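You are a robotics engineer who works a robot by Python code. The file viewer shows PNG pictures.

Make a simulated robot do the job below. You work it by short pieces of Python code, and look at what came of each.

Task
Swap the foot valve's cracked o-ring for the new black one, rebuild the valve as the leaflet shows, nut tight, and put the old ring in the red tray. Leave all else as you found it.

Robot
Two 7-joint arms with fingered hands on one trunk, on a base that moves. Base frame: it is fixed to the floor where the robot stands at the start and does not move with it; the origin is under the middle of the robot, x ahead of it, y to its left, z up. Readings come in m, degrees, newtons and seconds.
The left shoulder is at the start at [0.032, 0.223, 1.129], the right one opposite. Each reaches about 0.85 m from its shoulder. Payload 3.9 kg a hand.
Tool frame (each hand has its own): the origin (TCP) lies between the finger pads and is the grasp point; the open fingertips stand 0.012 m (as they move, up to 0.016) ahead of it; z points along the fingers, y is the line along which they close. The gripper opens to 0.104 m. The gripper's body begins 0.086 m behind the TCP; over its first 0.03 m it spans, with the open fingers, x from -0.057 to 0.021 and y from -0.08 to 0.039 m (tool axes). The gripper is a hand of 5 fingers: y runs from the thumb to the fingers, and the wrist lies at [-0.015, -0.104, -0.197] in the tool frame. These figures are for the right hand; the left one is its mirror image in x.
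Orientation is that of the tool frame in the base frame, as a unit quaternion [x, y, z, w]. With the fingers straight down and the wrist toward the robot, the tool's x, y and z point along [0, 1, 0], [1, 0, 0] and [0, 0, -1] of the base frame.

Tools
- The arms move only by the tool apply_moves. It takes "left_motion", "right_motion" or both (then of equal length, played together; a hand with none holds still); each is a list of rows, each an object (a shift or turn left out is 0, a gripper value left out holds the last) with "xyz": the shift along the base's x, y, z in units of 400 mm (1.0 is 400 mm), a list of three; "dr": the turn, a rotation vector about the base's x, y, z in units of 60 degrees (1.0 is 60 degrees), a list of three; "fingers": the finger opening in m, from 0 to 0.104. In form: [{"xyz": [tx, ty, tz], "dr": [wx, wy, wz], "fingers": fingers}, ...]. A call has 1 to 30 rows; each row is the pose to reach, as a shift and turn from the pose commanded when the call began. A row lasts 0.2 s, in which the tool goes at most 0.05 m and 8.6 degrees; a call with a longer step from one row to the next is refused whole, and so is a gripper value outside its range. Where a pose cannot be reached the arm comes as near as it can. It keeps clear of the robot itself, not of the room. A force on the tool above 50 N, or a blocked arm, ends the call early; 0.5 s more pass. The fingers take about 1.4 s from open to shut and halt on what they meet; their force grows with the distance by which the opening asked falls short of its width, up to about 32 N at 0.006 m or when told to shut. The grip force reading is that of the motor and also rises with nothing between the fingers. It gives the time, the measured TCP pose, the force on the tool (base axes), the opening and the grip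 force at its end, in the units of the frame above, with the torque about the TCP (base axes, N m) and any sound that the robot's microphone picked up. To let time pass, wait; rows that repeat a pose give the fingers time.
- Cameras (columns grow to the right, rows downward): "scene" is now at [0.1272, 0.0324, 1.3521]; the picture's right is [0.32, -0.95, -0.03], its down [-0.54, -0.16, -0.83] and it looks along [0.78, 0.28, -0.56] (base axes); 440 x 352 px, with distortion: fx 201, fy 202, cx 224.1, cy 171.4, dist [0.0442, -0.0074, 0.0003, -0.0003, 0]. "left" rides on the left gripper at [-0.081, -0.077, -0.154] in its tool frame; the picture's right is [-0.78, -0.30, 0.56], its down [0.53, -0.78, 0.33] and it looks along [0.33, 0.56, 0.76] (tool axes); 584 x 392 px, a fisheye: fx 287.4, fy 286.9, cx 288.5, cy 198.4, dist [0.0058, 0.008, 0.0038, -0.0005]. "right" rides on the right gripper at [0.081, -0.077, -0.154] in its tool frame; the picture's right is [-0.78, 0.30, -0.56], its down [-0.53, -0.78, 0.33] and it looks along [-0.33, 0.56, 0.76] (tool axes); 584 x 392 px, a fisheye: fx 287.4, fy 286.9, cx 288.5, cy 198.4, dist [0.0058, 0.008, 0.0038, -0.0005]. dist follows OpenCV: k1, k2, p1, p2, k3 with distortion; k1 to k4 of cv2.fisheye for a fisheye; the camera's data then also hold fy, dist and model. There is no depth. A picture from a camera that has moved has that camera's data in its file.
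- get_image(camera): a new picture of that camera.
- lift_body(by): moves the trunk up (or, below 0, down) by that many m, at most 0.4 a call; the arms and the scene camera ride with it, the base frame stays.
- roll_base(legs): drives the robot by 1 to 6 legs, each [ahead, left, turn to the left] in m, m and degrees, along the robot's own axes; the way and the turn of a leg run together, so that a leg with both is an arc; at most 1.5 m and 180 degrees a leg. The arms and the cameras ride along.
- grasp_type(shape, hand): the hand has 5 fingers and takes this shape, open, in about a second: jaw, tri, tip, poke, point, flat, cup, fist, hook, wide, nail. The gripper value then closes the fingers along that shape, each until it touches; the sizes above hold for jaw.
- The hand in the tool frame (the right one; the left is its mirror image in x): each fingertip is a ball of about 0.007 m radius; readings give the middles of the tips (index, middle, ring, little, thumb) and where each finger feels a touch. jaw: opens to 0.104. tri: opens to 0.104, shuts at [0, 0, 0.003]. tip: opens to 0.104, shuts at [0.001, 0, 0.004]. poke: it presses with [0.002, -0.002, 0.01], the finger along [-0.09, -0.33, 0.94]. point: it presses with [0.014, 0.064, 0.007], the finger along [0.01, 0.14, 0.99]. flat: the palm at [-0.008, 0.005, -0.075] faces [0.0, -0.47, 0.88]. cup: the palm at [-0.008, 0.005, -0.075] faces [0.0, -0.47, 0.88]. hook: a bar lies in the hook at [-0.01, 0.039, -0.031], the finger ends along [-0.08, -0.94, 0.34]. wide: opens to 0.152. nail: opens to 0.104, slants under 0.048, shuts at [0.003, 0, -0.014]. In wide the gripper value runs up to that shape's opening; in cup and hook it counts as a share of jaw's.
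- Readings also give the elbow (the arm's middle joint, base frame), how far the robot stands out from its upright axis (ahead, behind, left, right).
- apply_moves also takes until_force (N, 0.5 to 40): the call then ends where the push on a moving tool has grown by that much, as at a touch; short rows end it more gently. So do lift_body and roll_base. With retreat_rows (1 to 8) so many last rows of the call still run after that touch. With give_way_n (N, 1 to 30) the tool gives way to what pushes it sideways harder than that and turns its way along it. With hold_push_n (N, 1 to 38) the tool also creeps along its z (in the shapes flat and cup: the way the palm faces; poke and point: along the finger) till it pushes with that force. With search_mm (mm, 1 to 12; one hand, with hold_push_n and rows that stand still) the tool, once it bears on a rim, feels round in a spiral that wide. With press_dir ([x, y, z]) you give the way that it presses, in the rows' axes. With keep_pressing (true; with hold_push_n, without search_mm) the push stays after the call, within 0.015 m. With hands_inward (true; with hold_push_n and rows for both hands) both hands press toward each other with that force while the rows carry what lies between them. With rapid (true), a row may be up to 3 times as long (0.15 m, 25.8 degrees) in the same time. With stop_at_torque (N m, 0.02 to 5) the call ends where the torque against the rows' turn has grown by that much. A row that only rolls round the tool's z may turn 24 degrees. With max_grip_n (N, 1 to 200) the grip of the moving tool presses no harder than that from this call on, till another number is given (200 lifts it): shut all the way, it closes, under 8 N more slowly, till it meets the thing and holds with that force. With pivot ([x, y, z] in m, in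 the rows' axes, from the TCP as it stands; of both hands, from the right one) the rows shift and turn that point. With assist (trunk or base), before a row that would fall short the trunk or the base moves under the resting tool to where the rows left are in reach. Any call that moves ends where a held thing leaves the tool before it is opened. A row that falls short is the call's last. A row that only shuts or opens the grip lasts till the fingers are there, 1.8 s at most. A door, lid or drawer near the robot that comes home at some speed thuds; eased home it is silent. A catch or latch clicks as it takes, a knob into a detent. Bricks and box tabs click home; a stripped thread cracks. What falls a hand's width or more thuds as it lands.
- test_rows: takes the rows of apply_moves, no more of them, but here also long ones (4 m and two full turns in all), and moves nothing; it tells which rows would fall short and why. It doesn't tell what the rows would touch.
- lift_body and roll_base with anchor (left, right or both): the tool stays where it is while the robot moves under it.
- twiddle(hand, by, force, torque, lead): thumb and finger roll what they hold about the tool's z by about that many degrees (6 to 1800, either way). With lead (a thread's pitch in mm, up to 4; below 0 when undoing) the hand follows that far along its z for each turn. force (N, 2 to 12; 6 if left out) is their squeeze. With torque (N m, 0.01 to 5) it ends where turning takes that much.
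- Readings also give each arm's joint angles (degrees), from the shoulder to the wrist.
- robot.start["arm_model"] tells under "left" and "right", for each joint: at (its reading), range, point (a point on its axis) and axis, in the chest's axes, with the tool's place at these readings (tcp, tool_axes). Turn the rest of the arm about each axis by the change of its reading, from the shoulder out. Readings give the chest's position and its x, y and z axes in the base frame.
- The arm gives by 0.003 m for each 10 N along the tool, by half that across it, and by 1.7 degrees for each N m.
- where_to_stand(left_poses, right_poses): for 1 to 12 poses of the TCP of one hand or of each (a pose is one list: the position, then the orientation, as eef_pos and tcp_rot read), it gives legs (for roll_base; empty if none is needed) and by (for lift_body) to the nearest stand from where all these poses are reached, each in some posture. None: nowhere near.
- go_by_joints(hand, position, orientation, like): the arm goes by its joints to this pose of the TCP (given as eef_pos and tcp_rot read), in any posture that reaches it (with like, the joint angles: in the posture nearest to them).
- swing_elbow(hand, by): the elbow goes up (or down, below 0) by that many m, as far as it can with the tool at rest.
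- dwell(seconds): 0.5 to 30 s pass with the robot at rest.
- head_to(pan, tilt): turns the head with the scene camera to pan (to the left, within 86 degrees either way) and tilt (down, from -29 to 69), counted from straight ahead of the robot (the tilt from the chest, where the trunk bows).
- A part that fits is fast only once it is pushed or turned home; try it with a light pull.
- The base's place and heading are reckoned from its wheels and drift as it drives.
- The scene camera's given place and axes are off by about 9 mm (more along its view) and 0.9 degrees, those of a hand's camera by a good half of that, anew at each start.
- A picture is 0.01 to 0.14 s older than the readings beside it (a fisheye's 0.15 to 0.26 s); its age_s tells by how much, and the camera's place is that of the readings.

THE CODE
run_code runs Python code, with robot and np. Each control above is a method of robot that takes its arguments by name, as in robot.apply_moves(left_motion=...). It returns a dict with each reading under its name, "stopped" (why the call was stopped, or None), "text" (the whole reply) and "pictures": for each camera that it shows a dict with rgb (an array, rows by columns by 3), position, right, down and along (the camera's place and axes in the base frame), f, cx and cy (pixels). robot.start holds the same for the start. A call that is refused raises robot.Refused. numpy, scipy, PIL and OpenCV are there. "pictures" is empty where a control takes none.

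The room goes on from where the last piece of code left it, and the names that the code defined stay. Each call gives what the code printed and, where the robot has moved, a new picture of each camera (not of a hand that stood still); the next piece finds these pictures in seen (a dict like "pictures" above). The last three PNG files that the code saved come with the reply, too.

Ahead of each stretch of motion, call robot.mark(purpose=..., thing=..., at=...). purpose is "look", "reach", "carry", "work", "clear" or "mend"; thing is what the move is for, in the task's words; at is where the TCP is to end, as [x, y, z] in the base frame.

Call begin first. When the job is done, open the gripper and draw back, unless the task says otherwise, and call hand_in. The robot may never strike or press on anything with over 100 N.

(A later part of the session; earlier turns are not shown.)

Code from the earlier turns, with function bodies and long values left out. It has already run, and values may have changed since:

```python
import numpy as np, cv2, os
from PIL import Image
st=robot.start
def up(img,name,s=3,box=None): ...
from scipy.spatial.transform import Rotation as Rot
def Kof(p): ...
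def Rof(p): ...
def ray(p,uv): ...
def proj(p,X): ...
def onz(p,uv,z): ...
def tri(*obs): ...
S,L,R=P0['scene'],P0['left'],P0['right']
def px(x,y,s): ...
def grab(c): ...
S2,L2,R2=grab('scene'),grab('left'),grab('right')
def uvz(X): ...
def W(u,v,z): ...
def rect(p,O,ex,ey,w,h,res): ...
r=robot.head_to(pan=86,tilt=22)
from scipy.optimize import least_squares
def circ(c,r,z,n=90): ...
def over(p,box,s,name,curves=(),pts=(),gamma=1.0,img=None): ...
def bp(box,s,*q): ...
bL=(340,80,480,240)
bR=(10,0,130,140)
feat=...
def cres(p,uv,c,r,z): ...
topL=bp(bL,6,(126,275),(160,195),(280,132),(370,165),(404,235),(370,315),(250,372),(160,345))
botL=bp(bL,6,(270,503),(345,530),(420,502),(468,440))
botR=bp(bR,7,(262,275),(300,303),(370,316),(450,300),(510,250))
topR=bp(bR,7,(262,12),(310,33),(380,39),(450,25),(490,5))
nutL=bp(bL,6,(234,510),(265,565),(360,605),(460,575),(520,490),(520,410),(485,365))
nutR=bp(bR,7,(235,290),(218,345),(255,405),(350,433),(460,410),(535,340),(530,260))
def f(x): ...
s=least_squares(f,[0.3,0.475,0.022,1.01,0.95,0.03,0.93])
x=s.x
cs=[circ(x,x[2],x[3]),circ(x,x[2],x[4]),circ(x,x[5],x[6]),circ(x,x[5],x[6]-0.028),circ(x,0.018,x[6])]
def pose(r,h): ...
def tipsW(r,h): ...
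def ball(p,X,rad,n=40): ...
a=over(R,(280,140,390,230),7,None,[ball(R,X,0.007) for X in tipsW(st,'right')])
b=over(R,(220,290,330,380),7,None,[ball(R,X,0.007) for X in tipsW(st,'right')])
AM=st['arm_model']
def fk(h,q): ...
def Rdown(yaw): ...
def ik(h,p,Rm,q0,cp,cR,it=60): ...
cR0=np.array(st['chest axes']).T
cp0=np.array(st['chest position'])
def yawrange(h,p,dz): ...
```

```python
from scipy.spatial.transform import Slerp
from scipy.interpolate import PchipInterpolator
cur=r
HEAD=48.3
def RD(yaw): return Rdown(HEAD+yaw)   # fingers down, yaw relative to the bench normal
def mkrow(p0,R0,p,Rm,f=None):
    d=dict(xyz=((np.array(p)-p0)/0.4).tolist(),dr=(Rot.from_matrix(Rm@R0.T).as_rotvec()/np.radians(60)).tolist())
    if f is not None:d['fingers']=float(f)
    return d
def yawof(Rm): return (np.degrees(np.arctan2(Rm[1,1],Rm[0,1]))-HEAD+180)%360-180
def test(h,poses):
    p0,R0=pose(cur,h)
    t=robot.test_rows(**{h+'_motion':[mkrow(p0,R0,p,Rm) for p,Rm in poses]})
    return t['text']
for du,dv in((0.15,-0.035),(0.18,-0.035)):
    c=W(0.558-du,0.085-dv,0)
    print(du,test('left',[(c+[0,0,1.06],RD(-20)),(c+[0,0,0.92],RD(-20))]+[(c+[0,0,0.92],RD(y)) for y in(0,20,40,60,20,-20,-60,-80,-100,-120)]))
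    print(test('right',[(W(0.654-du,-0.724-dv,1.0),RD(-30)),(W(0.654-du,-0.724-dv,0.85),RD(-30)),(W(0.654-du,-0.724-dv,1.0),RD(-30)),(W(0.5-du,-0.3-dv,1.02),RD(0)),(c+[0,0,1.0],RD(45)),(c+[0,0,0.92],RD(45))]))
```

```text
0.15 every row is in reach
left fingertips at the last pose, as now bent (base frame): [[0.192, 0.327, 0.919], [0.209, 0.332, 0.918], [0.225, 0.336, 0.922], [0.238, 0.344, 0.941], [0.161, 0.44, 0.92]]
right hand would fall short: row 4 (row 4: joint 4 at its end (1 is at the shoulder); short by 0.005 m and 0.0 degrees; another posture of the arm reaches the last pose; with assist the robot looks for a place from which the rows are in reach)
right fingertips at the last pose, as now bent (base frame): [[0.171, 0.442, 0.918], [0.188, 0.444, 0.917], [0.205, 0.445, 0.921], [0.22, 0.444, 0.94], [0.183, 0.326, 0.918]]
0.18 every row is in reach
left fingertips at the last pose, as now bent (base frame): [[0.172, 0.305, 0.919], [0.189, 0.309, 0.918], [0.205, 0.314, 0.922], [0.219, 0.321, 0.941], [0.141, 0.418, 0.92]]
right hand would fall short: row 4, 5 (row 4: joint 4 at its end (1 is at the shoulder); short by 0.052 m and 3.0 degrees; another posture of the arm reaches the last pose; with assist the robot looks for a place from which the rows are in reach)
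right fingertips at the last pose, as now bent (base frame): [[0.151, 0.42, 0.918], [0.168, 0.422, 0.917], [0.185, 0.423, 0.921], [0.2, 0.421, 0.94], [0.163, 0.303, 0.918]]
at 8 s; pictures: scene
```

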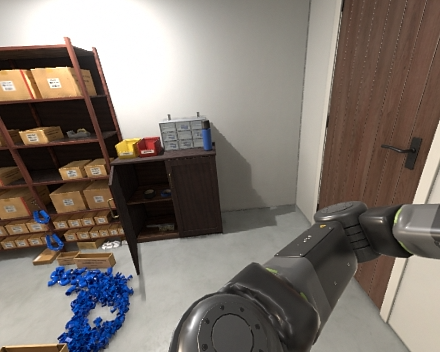

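```python
def plan(h,wps,v=0.036,w=7.0,n=None,ease=True):
    """wps: list of (pos,R or None,fingers or None); smooth path from the present pose"""
    p0,R0=CMD[h] if CMD.get(h) is not None else pose(cur,h)
    Ps=[p0];Rs=[R0];Fs=[FING[h]]
    for q in wps:
        Ps.append(np.array(q[0],float));Rs.append(Rs[-1] if q[1] is None else q[1]);Fs.append(Fs[-1] if len(q)<3 or q[2] is None else q[2])
    Ps=np.array(Ps);rots=Rot.from_matrix(Rs)
    seg=[max(np.linalg.norm(Ps[i+1]-Ps[i])/v,np.degrees((rots[i+1]*rots[i].inv()).magnitude())/w,1e-3) for i in range(len(wps))]
    T=np.r_[0,np.cumsum(seg)];pi=PchipInterpolator(T,Ps);sl=Slerp(T,rots)
    N=n or max(2,int(np.ceil(T[-1]*(1.15 if ease else 1))))
    while True:
        s=np.arange(1,N+1)/N
        if ease:s=0.6*s+0.4*(3*s**2-2*s**3)
        t=np.clip(s*T[-1],0,T[-1]);pp=pi(t);rr=sl(t);ff=np.interp(t,T,Fs)
        dp=np.linalg.norm(np.diff(np.r_[[p0],pp],axis=0),axis=1).max()
        ra=Rot.concatenate([Rot.from_matrix(R0),rr]);da=np.degrees((ra[1:]*ra[:-1].inv()).magnitude()).max()
        if (dp<0.049 and da<8.5) or n:break
        N+=1
    ch=abs(Fs[-1]-Fs[0])>1e-6 or np.ptp(Fs)>1e-6
    rows=[mkrow(p0,R0,pp[i],rr[i].as_matrix(),ff[i] if ch else None) for i in range(N)]
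    return rows,(Ps[-1],Rs[-1]),Fs[-1]
CMD={'left':None,'right':None};FING={'left':0.104,'right':0.104}
def show(r,hs=('left','right')):
    print('t',r['time'],'stopped:',r['stopped'])
    for h in hs:
        p,Rm=pose(r,h)
        print(h,'uvz',uvz(p),'yaw %.1f'%yawof(Rm),'tilt %.1f'%np.degrees(np.arccos(min(1,-Rm[2,2]))),'F(uvz)',uvz(r[h+'_ft_force']).round(1),'T',uvz(r[h+'_wrist_torque']).round(2),'w',r[h+'_grip_width'],'gf',r[h+'_grip_force'],'q',r[h+'_joint angles'],'elb',uvz(r[h+'_elbow']).round(2))
    std=set(st.keys())
    for k in r:
        if k not in std and k not in('pictures','text'):print('  ',k,':',r[k])
def move(left=None,right=None,v=0.036,w=7.0,n=None,ease=True,hold=0,dry=False,**kw):
    global cur
    hs={h:x for h,x in(('left',left),('right',right)) if x}
    pl={h:plan(h,x,v,w,n,ease) for h,x in hs.items()};N=max(len(p[0]) for p in pl.values())
    pl={h:plan(h,x,v,w,N,ease) for h,x in hs.items()}
    a={h+'_motion':p[0]+[p[0][-1]]*hold for h,p in pl.items()}
    if dry:
        t=robot.test_rows(**a)['text'];print(N,'rows;',t);return
    cur=robot.apply_moves(**a,**kw)
    for h,p in pl.items():
        FING[h]=p[2]
        CMD[h]=None if (cur['stopped'] or 'hold_push_n' in kw or 'give_way_n' in kw or np.linalg.norm(pose(cur,h)[0]-p[1][0])>0.006) else p[1]
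    show(cur,tuple(hs));return cur
def call(name,hs=('left','right'),**kw):
    global cur
    cur=getattr(robot,name)(**kw)
    if name in('roll_base','lift_body'):CMD['left']=CMD['right']=None
    if name in('twiddle','go_by_joints'):CMD[kw['hand']]=None
    show(cur,hs);return cur
def mark(purpose,thing,at): robot.mark(purpose=purpose,thing=thing,at=[float(x) for x in at])
lw=[(W(0.408,0.12,1.065),RD(-25),0.075)];rw=[(W(0.40,-0.225,1.055),RD(40))]
move(lw,rw,dry=True)
mark('reach','strainer of the foot valve',W(0.558,0.085,1.065))
call('head_to',pan=10,tilt=48,hs=())
call('grasp_type',shape='tri',hand='left',hs=('left',))
move(lw,rw)
d=W(0.15,-0.035,0);hd=np.radians(cur['robot x, y, heading'][2])
leg=[float(d@[np.cos(hd),np.sin(hd),0]),float(d@[-np.sin(hd),np.cos(hd),0]),0];print(leg)
Sx=grab('scene');up(Sx['rgb'],'a.png',3)
```

```text
7 rows; every row is in reach
left fingertips at the last pose, as now bent (base frame): [[0.235, 0.402, 1.064], [0.229, 0.418, 1.063], [0.224, 0.434, 1.067], [0.215, 0.446, 1.086], [0.126, 0.361, 1.065]]
right fingertips at the last pose, as now bent (base frame): [[0.428, 0.207, 1.053], [0.445, 0.208, 1.052], [0.462, 0.207, 1.056], [0.477, 0.205, 1.075], [0.431, 0.09, 1.053]]
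t 10.0 stopped: None
t 10.9 stopped: None
left uvz [0.4731 0.1832 1.0545] yaw 1.6 tilt 0.2 F(uvz) [-0.2 -0.1 -0.5] T [ 0.02 -0.02 -0.01] w 0.1021 gf 0.0 q [82.8, 41.1, -50.4, 117.0, 59.6, -107.1, 58.7] elb [0.27 0.43 1.09]
t 13.6 stopped: None
left uvz [0.4073 0.1216 1.0671] yaw -24.9 tilt 0.3 F(uvz) [ 0.1 -0.6 -0.2] T [ 0.    0.   -0.02] w 0.0761 gf 0.1 q [86.5, 41.3, -51.2, 125.6, 74.1, -98.2, 49.1] elb [0.28 0.43 1.11]
right uvz [ 0.3995 -0.2238  1.0559] yaw 39.8 tilt 0.4 F(uvz) [ 0.1 -0.1  1.2] T [-0.   -0.01  0.03] w 0.1037 gf 0.1 q [76.5, 68.5, -42.2, 125.9, -88.3, 83.4, -162.6] elb [ 0.18 -0.52  1.1 ]
   left joints allow a turn about the tool's z of : [200.0, -160.0]
   right joints allow a turn about the tool's z of : [350.0, 0.0]
[0.14896425990072823, -0.039174599834947754, 0]
at 14 s; pictures: scene, right, left, a.png
```

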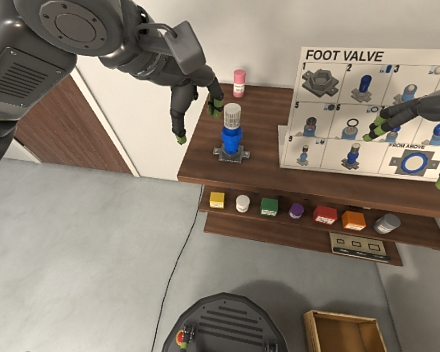

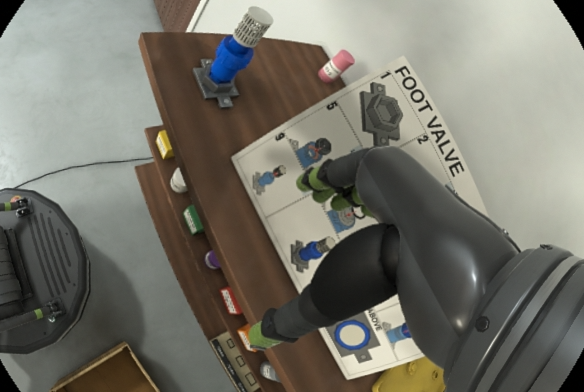

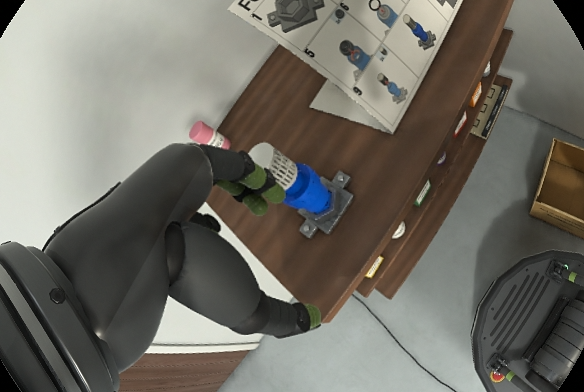

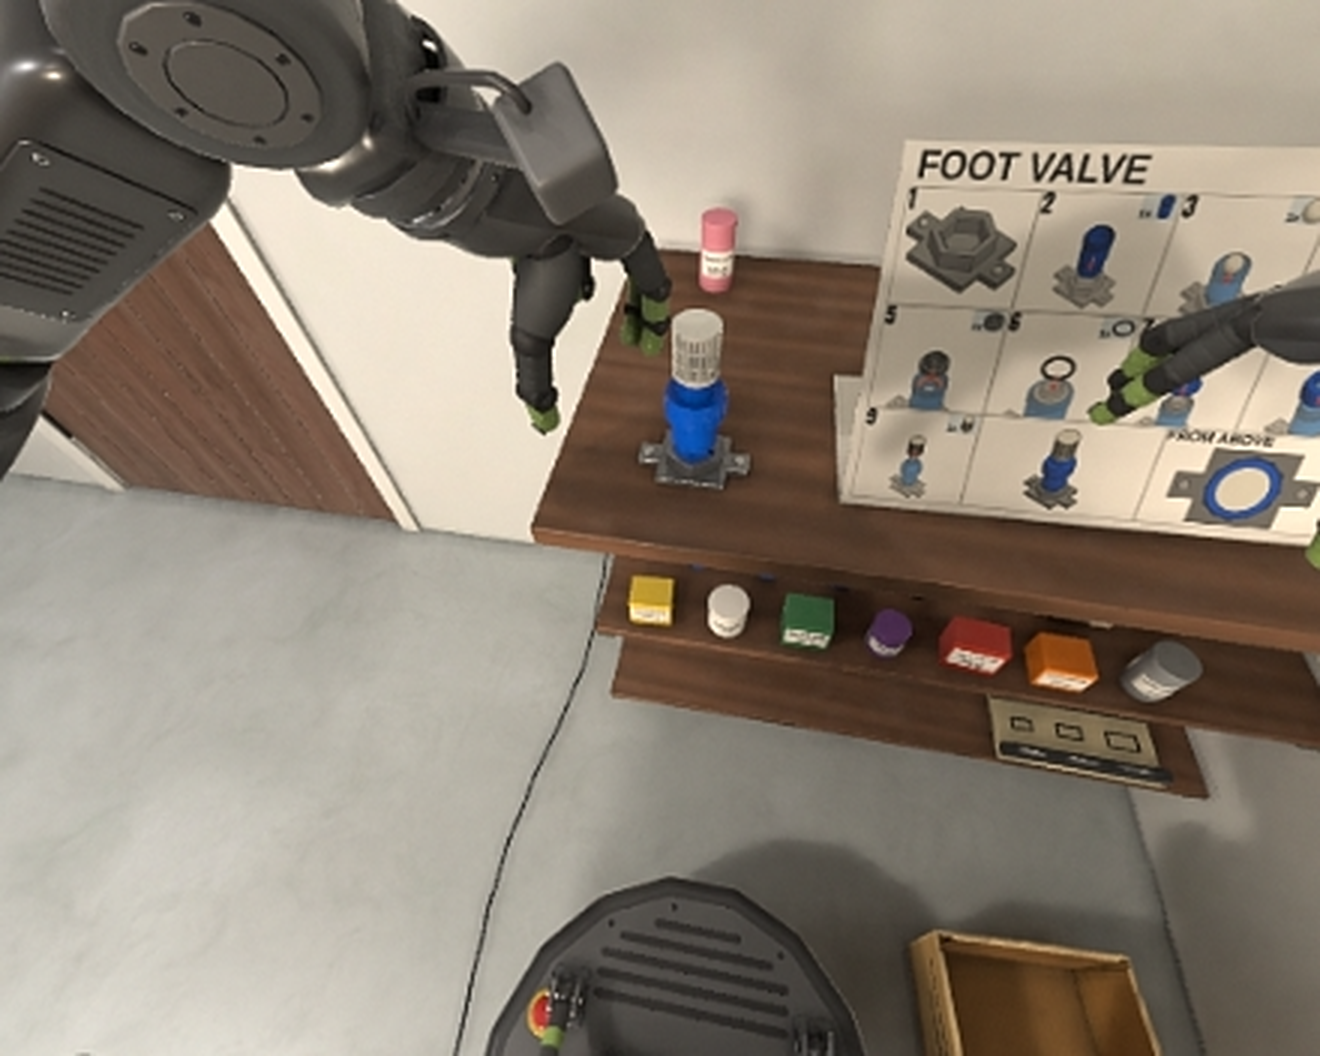

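```python
def snap(c):
    p=dict(grab(c));p['cam']=c;p['rd']=cur;p['base']=tuple(cur['robot x, y, heading']);return p
S4,L4,R4=snap('scene'),snap('left'),snap('right')
print(cur['chest position'],cur['chest axes'],cur['robot x, y, heading'],cur['stands out'])
X,e=tri((S4,px(935,932,3)),(R4,(125,342)),(L4,(531,213)));print('box near corner',uvz(X),e)
print([uvz(onz(S4,px(*q,3),0.26)).round(3) for q in[(672,879),(800,935),(860,1030),(490,1040)]])
print([uvz(onz(R4,q,0.26)).round(3) for q in[(89,270),(72,330),(40,352),(0,354),(60,200)]])
print(uvz(onz(S4,px(912,945,3),0.0)),uvz(onz(R4,(52,388),0.137)))
```

```text
[-0.0043, -0.006, 1.1315] [[0.6427, 0.7623, -0.0767], [-0.7645, 0.6446, 0.0006], [0.0499, 0.0583, 0.9971]] [-0.0037, 0.0015, 49.9] [0.483, 0.395, 0.504, 0.6]
box near corner [ 0.2711 -0.3545  0.0989] [0.0164, 0.0018, 0.0165]
[array([0.24, 0.06, 0.26]), array([ 0.211, -0.133,  0.26 ]), array([ 0.127, -0.216,  0.26 ]), array([0.02 , 0.259, 0.26 ])]
[array([ 0.257, -0.091,  0.26 ]), array([ 0.136, -0.241,  0.26 ]), array([ 0.012, -0.267,  0.26 ]), array([-0.116, -0.233,  0.26 ]), array([0.228, 0.15 , 0.26 ])]
[ 0.2616 -0.362   0.    ] [-0.0422 -0.3981  0.137 ]
at 14 s; pictures: none, as the robot has not moved
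```

```python
call('roll_base',legs=[leg])
print(cur['robot x, y, heading'])
S5,L5,R5=snap('scene'),snap('left'),snap('right')
up(S5['rgb'],'a.png',3);up(L5['rgb'],'b.png',2.5);up(R5['rgb'],'c.png',2.5)
```

```text
t 15.6 stopped: None
left uvz [0.5551 0.0844 1.0669] yaw -25.0 tilt 0.1 F(uvz) [-0.2  0.9 -0.2] T [ 0.01 -0.01  0.01] w 0.0762 gf 0.0 q [86.5, 41.3, -51.2, 125.6, 74.1, -98.3, 49.2] elb [0.42 0.4  1.11]
right uvz [ 0.5462 -0.2576  1.0555] yaw 39.8 tilt 0.4 F(uvz) [ 0.4 -0.2  0.4] T [-0.01  0.01 -0.01] w 0.1037 gf 0.1 q [76.5, 68.5, -42.2, 126.0, -88.3, 83.4, -162.5] elb [ 0.33 -0.55  1.11]
[0.1248, 0.0855, 49.8]
at 16 s; pictures: scene, right, left, a.png, b.png, c.png
```

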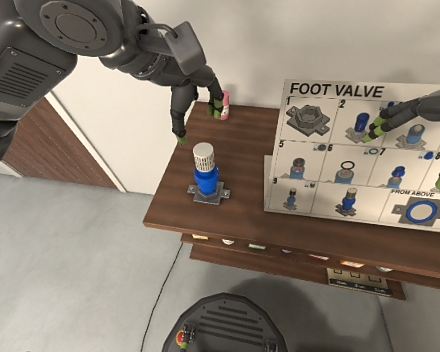

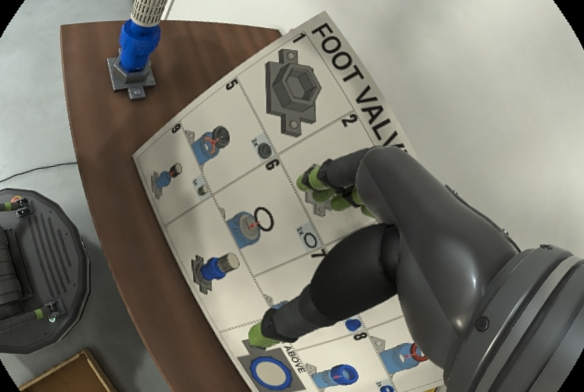

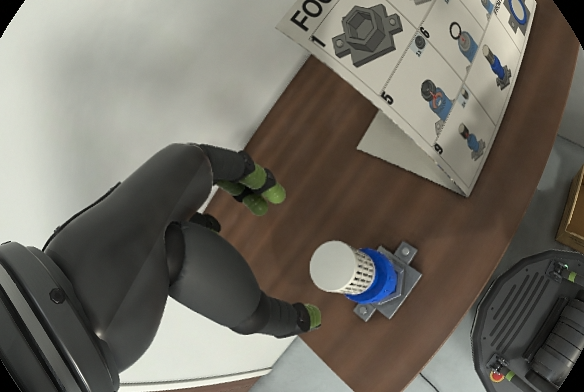

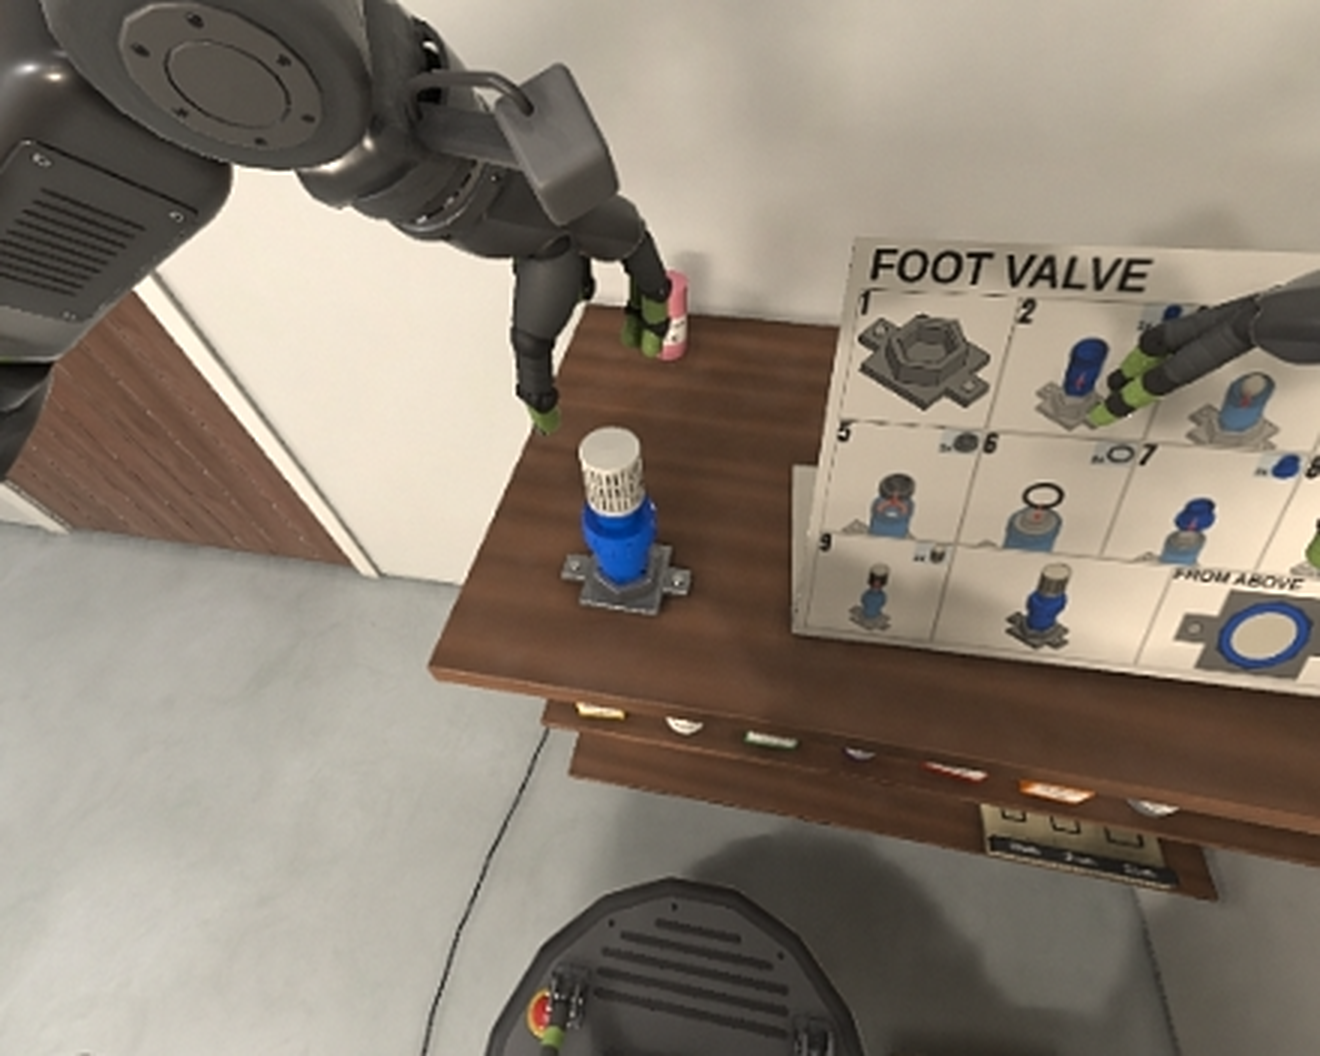

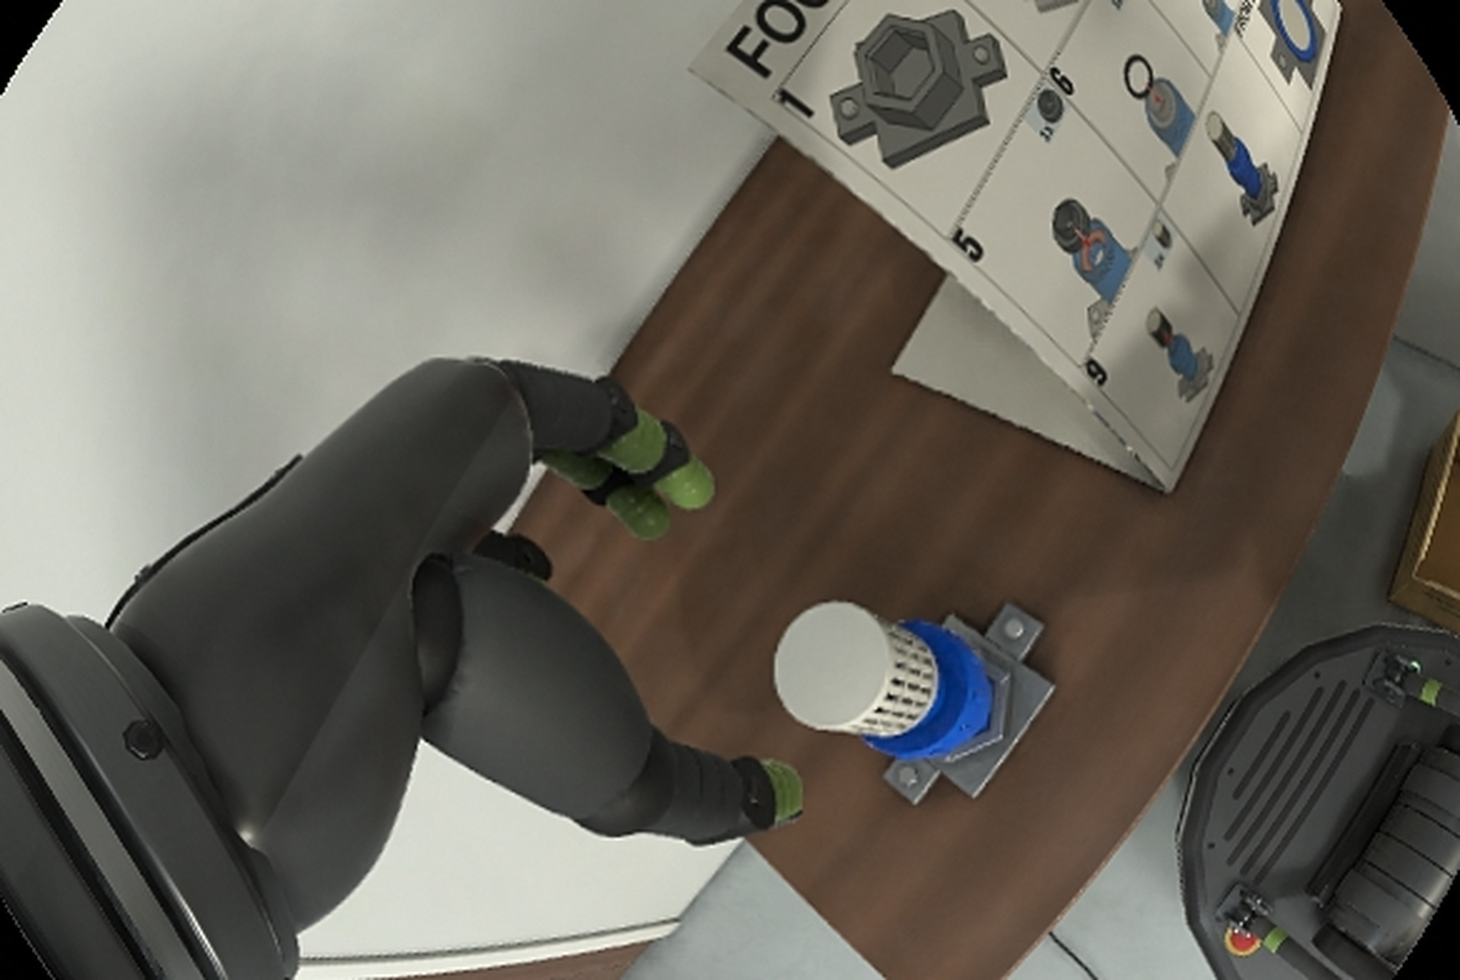

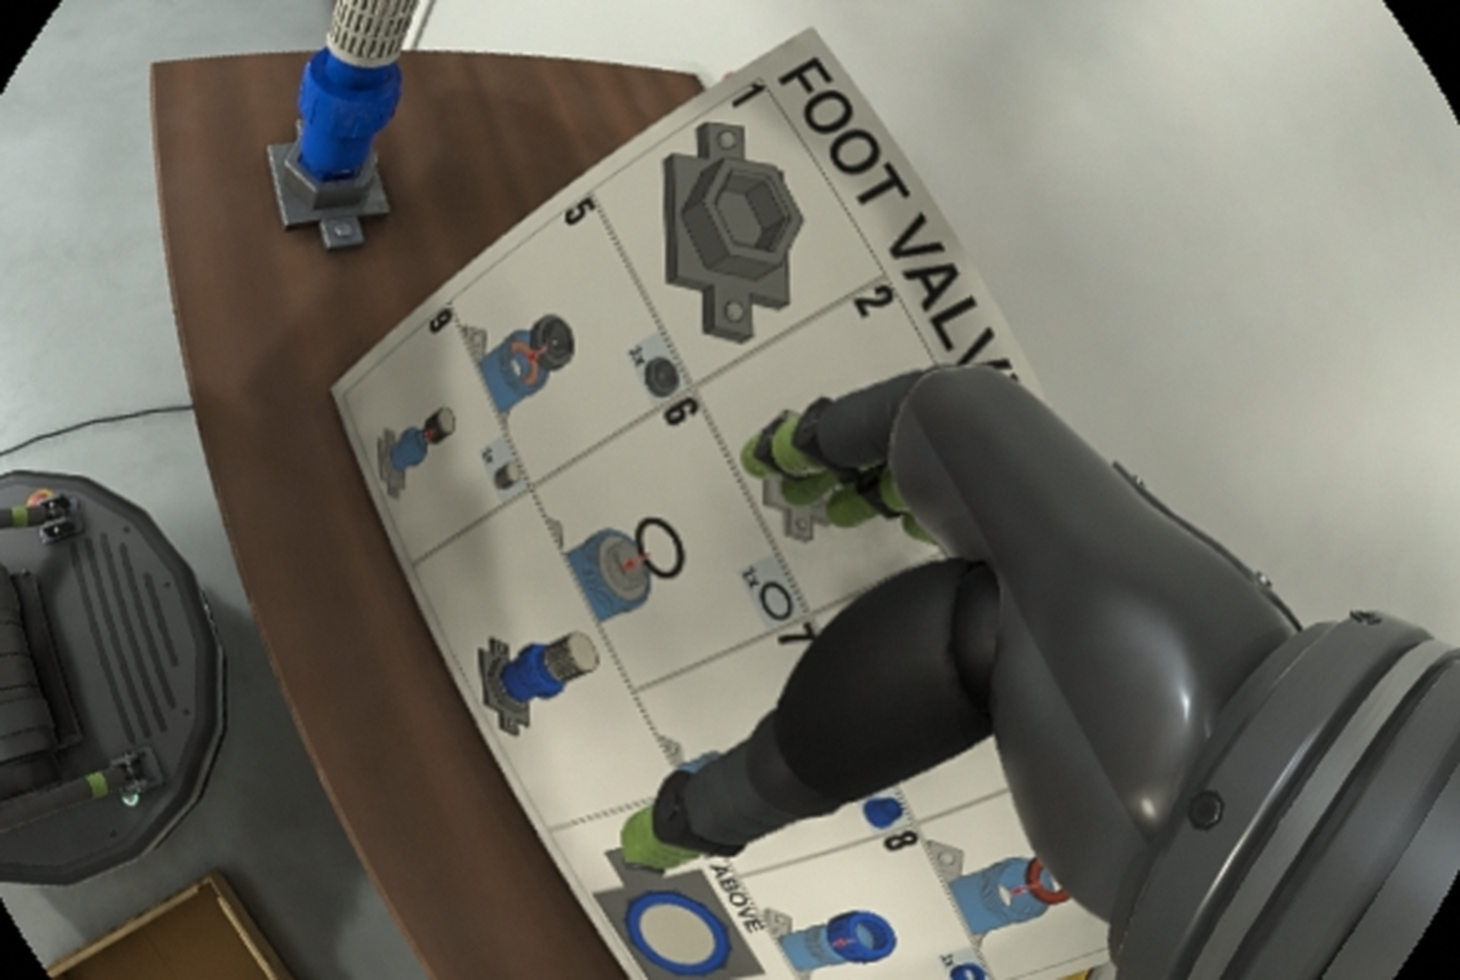

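```python
def crops(items,name,s=6):
    ims=[over(p,b,s,None,gamma=0.8) for p,b in items];H=max(i.shape[0] for i in ims)
    Image.fromarray(np.hstack([np.pad(i,((0,H-i.shape[0]),(0,0),(0,0))) for i in ims])).save(name)
over(L5,(300,225,435,330),9,'a.png',gamma=0.8)
crops([(L4,(245,135,365,245)),(R4,(185,0,285,115))],'b.png',7)
over(R5,(95,0,180,110),9,'c.png',gamma=0.8);
```

```text
at 16 s; pictures: a.png, b.png, c.png
```

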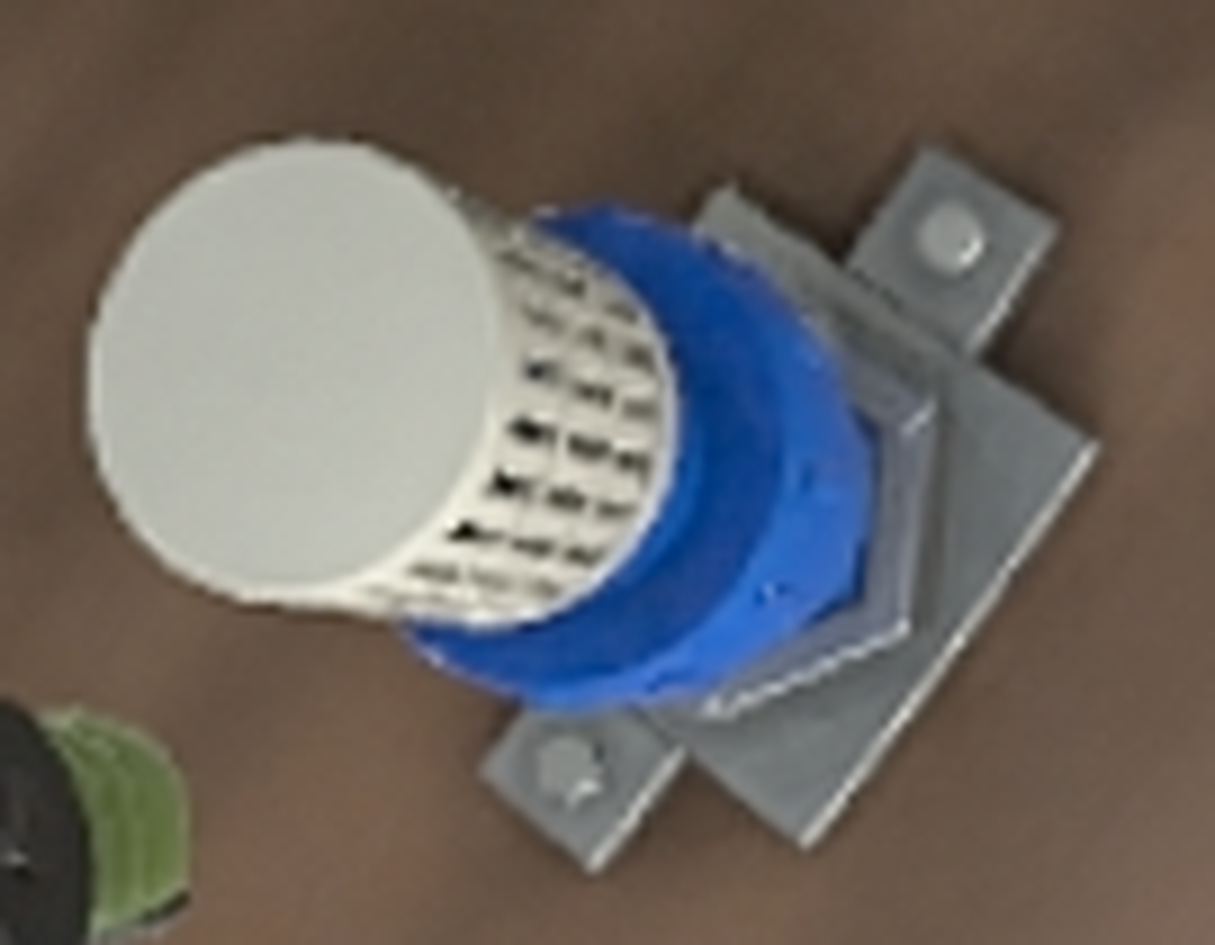

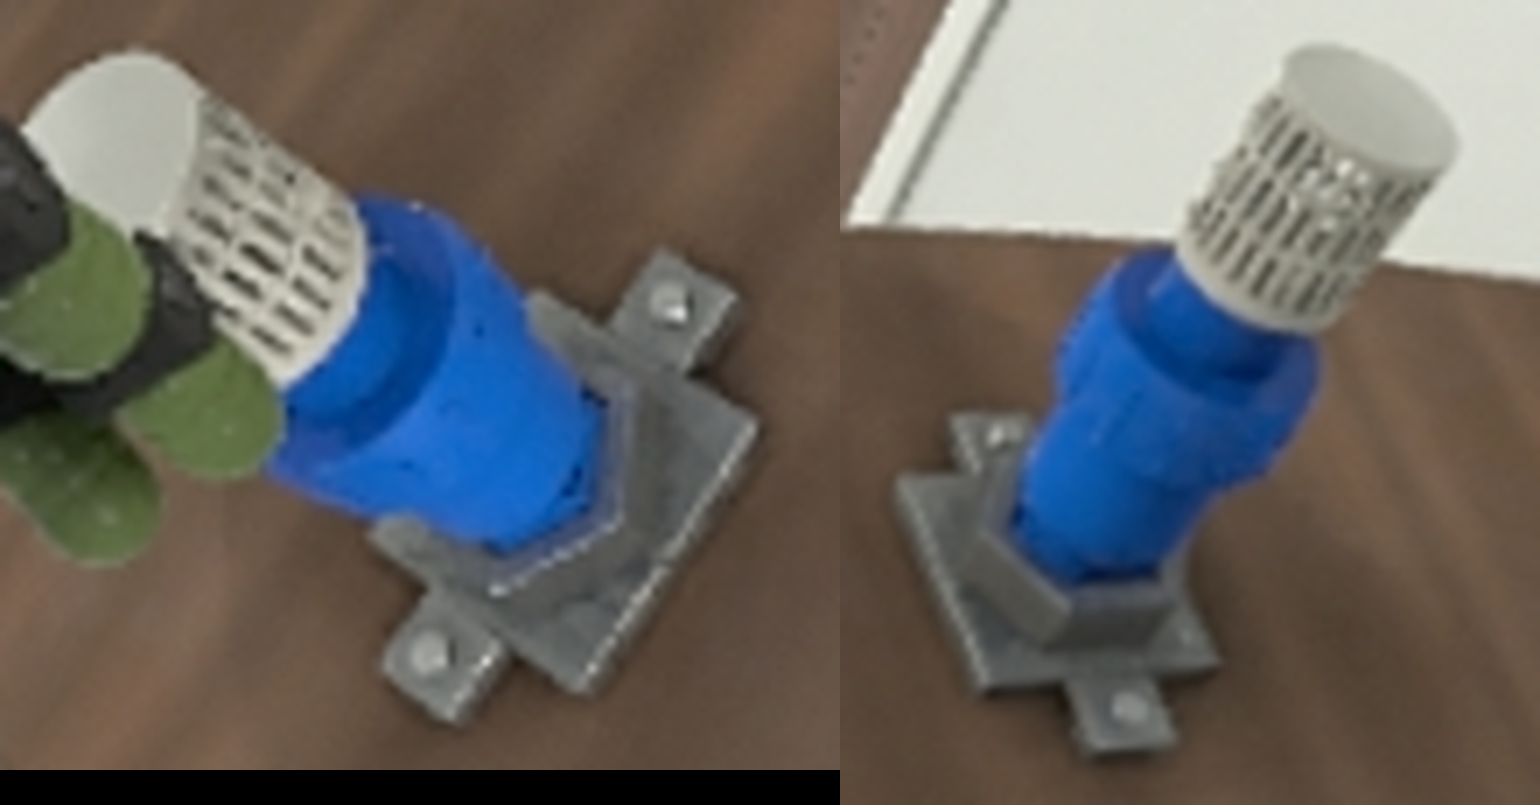

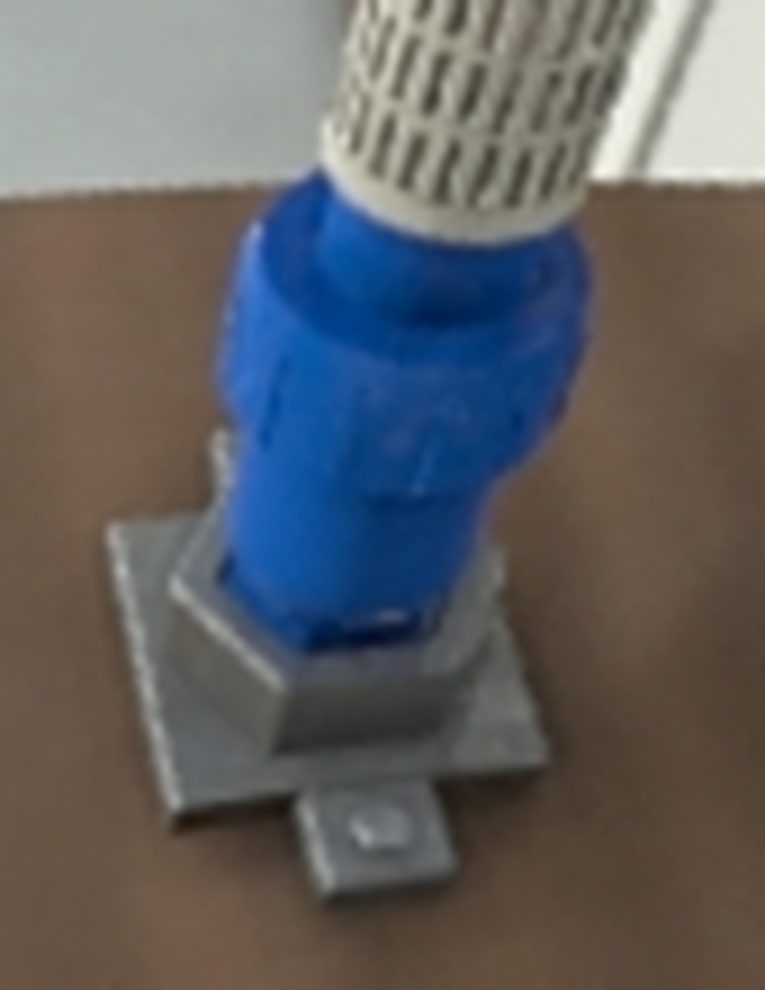

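```python
for p,c,s_ in((S,'scene',0),(L,'left',0),(R,'right',0),(S2,'scene',1),(L2,'left',1),(R2,'right',1),(S4,'scene',1),(L4,'left',1),(R4,'right',1),(S5,'scene',2),(L5,'left',2),(R5,'right',2)):
    p['cam']=c;p['stand']=s_
OBS=[]  # (name,pic,uv,sigma)
def ob(n,p,uv,sg=0.6): OBS.append((n,p,np.array(uv,float),sg))
for n,(a,b) in feat.items(): ob(n,L2,bp(bL,6,a)[0]);ob(n,R2,bp(bR,7,b)[0])
bL5=(300,225);bL4=(245,135);bR4=(185,0);bR5=(95,0)
for n,q in dict(boltR=(950,240),boltL=(570,768),plFR=(1097,444),plFL=(805,846),earRF=(1056,227),earRB=(928,146),earLF=(593,871),hexF=(908,630),hexFR=(928,408),plBR=(727,185),earLB=(480,772)).items():ob(n,L5,bp(bL5,9,q)[0])
for n,q in dict(boltR=(670,302),boltL=(432,652),plFR=(755,420),plFL=(583,692),earRF=(738,294),earRB=(662,250),earLF=(448,721),hexF=(620,522),plBR=(537,288),earLB=(381,672)).items():ob(n,L4,bp(bL4,7,q)[0])
for n,q in dict(boltR=(1128,707),boltL=(1000,435),plFR=(982,686),plFL=(897,481),earRF=(1085,752),earRB=(1177,745),earLF=(952,415),hexFR=(1070,603),plBR=(1221,661)).items():ob(n,R4,bp(bR4,7,(q[0]-840,q[1]))[0])
for n,q in dict(boltR=(382,828),plFR=(175,812),plFL=(108,526),earRF=(326,891),earRB=(458,873),hexF=(174,586),hexFR=(283,687),plBR=(548,757)).items():ob(n,R5,bp(bR5,9,q)[0])
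G=dict(leafBL=[(L2,1301,365,2.5),(R2,340,433,2.5),(L5,1170,492,2.5),(R5,332,390,2.5),(L,739,935,2.5),(S2,748,586,3),(S5,794,633,3),(S4,840,503,3),(S,470,752,3),(L4,391,133,1),(R4,231,158,1)],
leafTL=[(L5,690,68,2.5),(R5,812,28,2.5),(S2,751,262,3),(S5,855,238,3),(S4,904,141,3),(R4,407,57,1)],
bFL=[(L2,908,786,2.5),(R5,152,63,2.5),(S2,437,656,3),(S5,430,663,3),(S4,532,526,3),(R4,139,33,1)],
bBL=[(L2,659,231,2.5),(R5,697,73,2.5),(S2,527,360,3),(R4,322,44,1)],
foot=[(L2,1083,172,2.5),(L5,892,371,2.5),(S2,727,465,3),(S5,793,465,3),(S4,834,375,3),(L4,309,107,1)],
leafBR=[(L,894,272,2.5),(R,353,88,2.5),(S,804,585,3),(S2,1168,574,3),(R4,348,380,1)],
bFR=[(L,1054,4,2.5),(R,722,190,2.5),(S,1024,552,3)],
leafTR=[(R2,1257,455,2.5),(L,462,78,2.5),(S,738,346,3)],
ring=[(S,874,494,3),(L,833,84,2.5),(R,578,22,2.5)],
g12=[(R2,745,255,2.5),(R5,696,388,2.5),(S5,988,432,3),(S2,868,398,3)],
boltR=[(S2,646,559,3),(S5,680,578,3),(S4,738,461,3),(S,340,777,3)],boltL=[(S2,554,561,3),(S5,573,566,3),(S4,650,452,3),(S,205,838,3)])
for n,l in G.items():
    for p,x_,y_,s_ in l:ob(n,p,px(x_,y_,s_),0.9)
CIR=[('top',L2,topL),('top',R2,topR),('top',L5,bp(bL5,9,(88,375),(125,250),(215,160),(320,139),(420,175),(490,280),(495,400),(420,530),(290,588),(170,555),(110,480))),
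('top',R4,bp(bR4,7,*[(a-840,b) for a,b in[(1282,70),(1320,44),(1400,70),(1458,140),(1420,170),(1330,135)]])),
('bot',L2,botL),('bot',R2,botR),('bot',L5,bp(bL5,9,(640,295),(680,410),(645,530),(560,608),(470,628))),('bot',R5,bp(bR5,9,(323,165),(380,220),(470,245),(560,228))),
('nut',L2,nutL),('nut',R2,nutR),('nut',L5,bp(bL5,9,(600,208),(700,250),(770,350),(780,460),(720,590),(630,660),(520,680))),('nut',R5,bp(bR5,9,(262,235),(290,305),(380,355),(490,358),(560,320)))]
TIPS=[(L,tipsW(st,'left')[i],uv) for i,uv in((0,bp((190,140),7,(550,298))[0]),(1,bp((190,140),7,(440,380))[0]),(2,bp((190,140),7,(308,440))[0]),(4,bp((260,290),7,(1171-770,335))[0]))]
TIPS+=[(R,tipsW(st,'right')[i],uv) for i,uv in((0,bp((280,140),7,(168,298))[0]),(1,bp((280,140),7,(282,387))[0]),(2,bp((280,140),7,(410,443))[0]),(4,bp((220,290),7,(1040-770,327))[0]))]
TIPS+=[(L4,tipsW(L4['rd'],'left')[i],uv) for i,uv in((0,bp(bL4,7,(220,420))[0]),(1,bp(bL4,7,(103,508))[0]))]
CAL={c:np.zeros(6) for c in('scene','left','right')};STO={}
REF=2
def fix(p,cal=None,sto=None,pn=None):
    c=(CAL if cal is None else cal)[p['cam']]
    if pn is not None:c=c+pn
    Rm=Rof(p);pos=p['position']+Rm@c[:3];Rm=Rm@Rot.from_rotvec(c[3:]).as_matrix()
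    o=(STO if sto is None else sto).get(p.get('stand',REF))
    if o is not None:
        Q=Rot.from_rotvec([0,0,o[2]]).as_matrix();pos=Q@pos+[o[0],o[1],0];Rm=Q@Rm
    q=dict(p);q.update(position=pos,right=Rm[:,0],down=Rm[:,1],along=Rm[:,2]);return q
def ba(verbose=True,tipsg=1.5):
    global CAL,STO,PT,CI
    names=sorted({o[0] for o in OBS});cn=sorted({c[0] for c in CIR})
    pics=[];
    for p in [o[1] for o in OBS]+[c[1] for c in CIR]:
        if not any(p is q for q in pics):pics.append(p)
    pid=lambda p:[i for i,q in enumerate(pics) if q is p][0]
    sts=sorted({p['stand'] for p in pics}-{REF})
    X0=[tri(*[(fix(o[1]),o[2]) for o in OBS if o[0]==n])[0] for n in names]
    ax0=CI['axis'] if 'CI' in globals() else [0.308,0.474]
    x0=np.r_[np.concatenate([CAL[c] for c in CAL]),np.concatenate([STO.get(s_,np.zeros(3)) for s_ in sts]),np.zeros(6*len(pics)),np.ravel(X0),ax0,np.ravel([C0[n] for n in cn])]
    byp=[[o for o in OBS if o[1] is p] for p in pics];idx=[[names.index(o[0]) for o in b] for b in byp]
    def un(x):
        i=18;cal={c:x[6*k:6*k+6] for k,c in enumerate(CAL)};sto={s_:x[i+3*k:i+3*k+3] for k,s_ in enumerate(sts)};i+=3*len(sts)
        pn=x[i:i+6*len(pics)].reshape(-1,6);i+=6*len(pics);P=x[i:i+3*len(names)].reshape(-1,3);i+=3*len(names)
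        return cal,sto,pn,P,x[i:i+2],x[i+2:].reshape(-1,2)
    def f(x):
        cal,sto,pn,P,ax,cc=un(x);res=[];F=[fix(p,cal,sto,pn[k]) for k,p in enumerate(pics)]
        for k,b in enumerate(byp):
            if b:res.append(((proj(F[k],P[idx[k]])-np.array([o[2] for o in b]))/np.array([o[3] for o in b])[:,None]).ravel())
        for n,p,uv in CIR:
            rr,z=cc[cn.index(n)];res.append(cres(F[pid(p)],uv,ax,rr,z)/0.0007)
        for p,X,uv in TIPS:res.append((proj(fix(p,cal,{}),X)-uv)/tipsg)
        for c in cal:res.append(cal[c]/(np.r_[[.006]*3,[.01]*3] if c=='scene' else np.r_[[.003]*3,[.006]*3]))
        for s_ in sto:res.append(sto[s_]/[.01,.01,.02])
        res.append((pn/np.r_[[.0005]*3,[.002]*3]).ravel())
        return np.concatenate(res)
    s=least_squares(f,x0,loss='soft_l1',f_scale=2,x_scale=0.003,max_nfev=25)
    cal,sto,pn,P,ax,cc=un(s.x);CAL=cal;STO=sto;PT=dict(zip(names,P));CI=dict(zip(cn,cc));CI['axis']=ax
    if verbose:
        print('rms',s.fun.std(),'max',np.abs(s.fun).max())
        for c in CAL:print(c,(CAL[c][:3]*1e3).round(1),np.degrees(CAL[c][3:]).round(2))
        print(STO);print({n:uvz(X).round(4).tolist() for n,X in PT.items()});print(CI,uvz([*ax,0]))
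        for p,X,uv in TIPS:print((proj(fix(p,None,{}),X)-uv).round(1),end='')
        cov=np.linalg.inv(s.jac.T@s.jac);i=len(x0)-2*len(cn)-2;print('\naxis sd',np.sqrt(np.diag(cov))[i:])
C0=dict(top=(0.0215,1.003),bot=(0.0215,0.95),nut=(0.028,0.931))
import time;t0=time.time();ba();print(time.time()-t0)
```

```text
rms 0.558922599861838 max 3.137307413738123
scene [ 4.4  0.9 15.8] [-0.17  0.24  0.06]
left [5.  1.5 3.2] [ 0.16 -0.05  0.5 ]
right [ 0.2 -1.3 -0.4] [-0.24 -0.3   0.04]
{0: array([-0.001 ,  0.0006,  0.012 ]), 1: array([-0.0032, -0.0014, -0.0026])}
{'bBL': [0.96, 0.2396, 0.8321], 'bFL': [0.4381, 0.2254, 0.8334], 'bFR': [0.4566, -0.7849, 0.837], 'boltL': [0.5494, 0.1315, 0.8444], 'boltR': [0.5515, 0.036, 0.8453], 'earLB': [0.5613, 0.1423, 0.8398], 'earLF': [0.5372, 0.1406, 0.8421], 'earRB': [0.5636, 0.0264, 0.8422], 'earRF': [0.5396, 0.0261, 0.8425], 'foot': [0.7147, -0.0564, 0.837], 'g12': [0.6181, -0.1739, 1.0022], 'hexF': [0.5196, 0.0826, 0.8606], 'hexFR': [0.5355, 0.0569, 0.8621], 'leafBL': [0.5213, -0.0693, 0.8398], 'leafBR': [0.5472, -0.4941, 0.8412], 'leafTL': [0.6741, -0.0604, 1.1017], 'leafTR': [0.704, -0.4867, 1.0993], 'plBR': [0.5855, 0.049, 0.8442], 'plFL': [0.5143, 0.1174, 0.8417], 'plFR': [0.5165, 0.0476, 0.8424], 'ring': [0.6464, -0.7037, 0.8486]}
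{'bot': array([0.0217, 0.9535]), 'nut': array([0.0273, 0.9344]), 'top': array([0.021 , 1.0038]), 'axis': array([0.3048, 0.467 ])} [0.5514 0.0831 0.    ]
[ 0.9 -0. ][ 0.5 -0. ][1.3 0.8][-1.5  1. ][-0.4  0.7][-1.1 -0.2][-1.   0.8][0.  0.3][ 0.6 -1.9][-1.  -3.8]
axis sd [0.0008 0.0013 0.0004 0.0017 0.0002 0.0018 0.0002 0.0015]
5.409421920776367
at 16 s; pictures: none, as the robot has not moved
```

```python
AX=np.array([*CI['axis'],0]);AX=0.5*(AX+np.r_[(PT['boltL']+PT['boltR'])[:2]/2,0])
print(uvz(AX),cur['left_fingertips'])
def tcp_for(c,z,Rm,off): 
    p=np.array([c[0],c[1],z])-Rm@np.array([off[0],off[1],0]);return p
Rg=RD(-25);pg=tcp_for(AX,0.987,Rg,(0.0025,0))
mark('reach','strainer of the foot valve',pg)
move([(pg+[0,0,0.035],Rg,0.07),(pg,Rg,0.062)],v=0.025)
F0=np.array(cur['left_ft_force'])
L6=snap('left');L6['stand']=2
move([(pg,Rg,0.03)],n=1,hold=2,max_grip_n=14)
print(cur['text'])
L7=snap('left');L7['stand']=2;R7=snap('right');R7['stand']=2
crops([(L6,(230,160,400,350)),(L7,(230,160,400,350))],'a.png',4)
```

```text
[0.5509 0.0835 0.    ] [[-0.0091, 0.0438, 0.0038], [0.0078, 0.045, 0.0027], [0.0252, -0.007, -0.0546], [0.0369, -0.0082, -0.0625], [0.0001, -0.0461, 0.0038]]
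t 16.8 stopped: None
left uvz [0.5515 0.0827 0.9871] yaw -25.0 tilt 0.1 F(uvz) [ 0.6  0.2 -1.3] T [-0.01  0.01  0.05] w 0.061 gf 0.0 q [75.7, 44.5, -56.2, 131.5, 62.9, -91.4, 50.3] elb [0.41 0.41 1.06]
   left joints allow a turn about the tool's z of : [220.0, -150.0]
t 18.4 stopped: None
left uvz [0.5514 0.0827 0.9874] yaw -24.9 tilt 0.1 F(uvz) [-0.2  0.5  0.3] T [-0.02 -0.02  0.  ] w 0.0344 gf 13.3 q [75.7, 44.6, -56.2, 131.5, 63.0, -91.4, 50.3] elb [0.41 0.41 1.06]
   left_mean force : [-0.05, -0.17, -0.04]
   left_touch : [[-0.0084, 0.0199, 0.0042], [0.0079, 0.0188, 0.0028], None, None, [-0.0004, -0.0192, 0.0026]]
   right_mean force : [-0.21, -0.13, -0.14]
   left joints allow a turn about the tool's z of : [220.0, -150.0]
time: 18.4
left_eef_pos: [0.305, 0.4667, 0.9874]
left_tcp_rot: [0.549, 0.836, 0.0, 0.001]
left_ft_force: [-0.5, 0.2, 0.3]
left_mean force: [-0.05, -0.17, -0.04]
left_wrist_torque: [0.0, -0.03, 0.0]
left_grip_width: 0.0344
left_grip_force: 13.3
left_shape: tri
left_fingertips: [[-0.0094, 0.0245, 0.0034], [0.0087, 0.0253, 0.0025], [0.025, -0.0063, -0.063], [0.0359, -0.0069, -0.0677], [0.0004, -0.0256, 0.0031]]
left_touch: [[-0.0084, 0.0199, 0.0042], [0.0079, 0.0188, 0.0028], -, -, [-0.0004, -0.0192, 0.0026]]
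left_joint angles: [75.7, 44.6, -56.2, 131.5, 63.0, -91.4, 50.3]
left_elbow: [-0.038, 0.5766, 1.0628]
right_eef_pos: [0.5553, 0.2364, 1.0557]
right_tcp_rot: [0.017, 1.0, 0.003, 0.001]
right_ft_force: [-0.3, -0.2, -0.3]
right_mean force: [-0.21, -0.13, -0.14]
right_wrist_torque: [0.0, -0.03, 0.02]
right_grip_width: 0.1037
right_grip_force: 0.1
right_shape: jaw
right_fingertips: [[0.0061, 0.0584, 0.003], [-0.0112, 0.0592, 0.0045], [-0.0276, 0.0592, 0.0001], [-0.043, 0.0579, -0.0192], [-0.0007, -0.0589, 0.0029]]
right_joint angles: [76.6, 68.5, -42.2, 126.0, -88.3, 83.4, -162.5]
right_elbow: [0.6306, -0.1254, 1.1052]
left joints allow a turn about the tool's z of: [220.0, -150.0]
trunk travel left (down, up): [-0.247, 0.144]
robot x, y, heading: [0.1247, 0.0855, 49.8]
stands out: [0.473, 0.395, 0.516, 0.6]
chest position: [0.1213, 0.0807, 1.132]
chest axes: [[0.6439, 0.7613, -0.0767], [-0.7635, 0.6458, 0.0006], [0.0499, 0.0582, 0.9971]]
head pan, tilt: [9.9, 48.0]
at 18 s; pictures: scene, left, a.png
```

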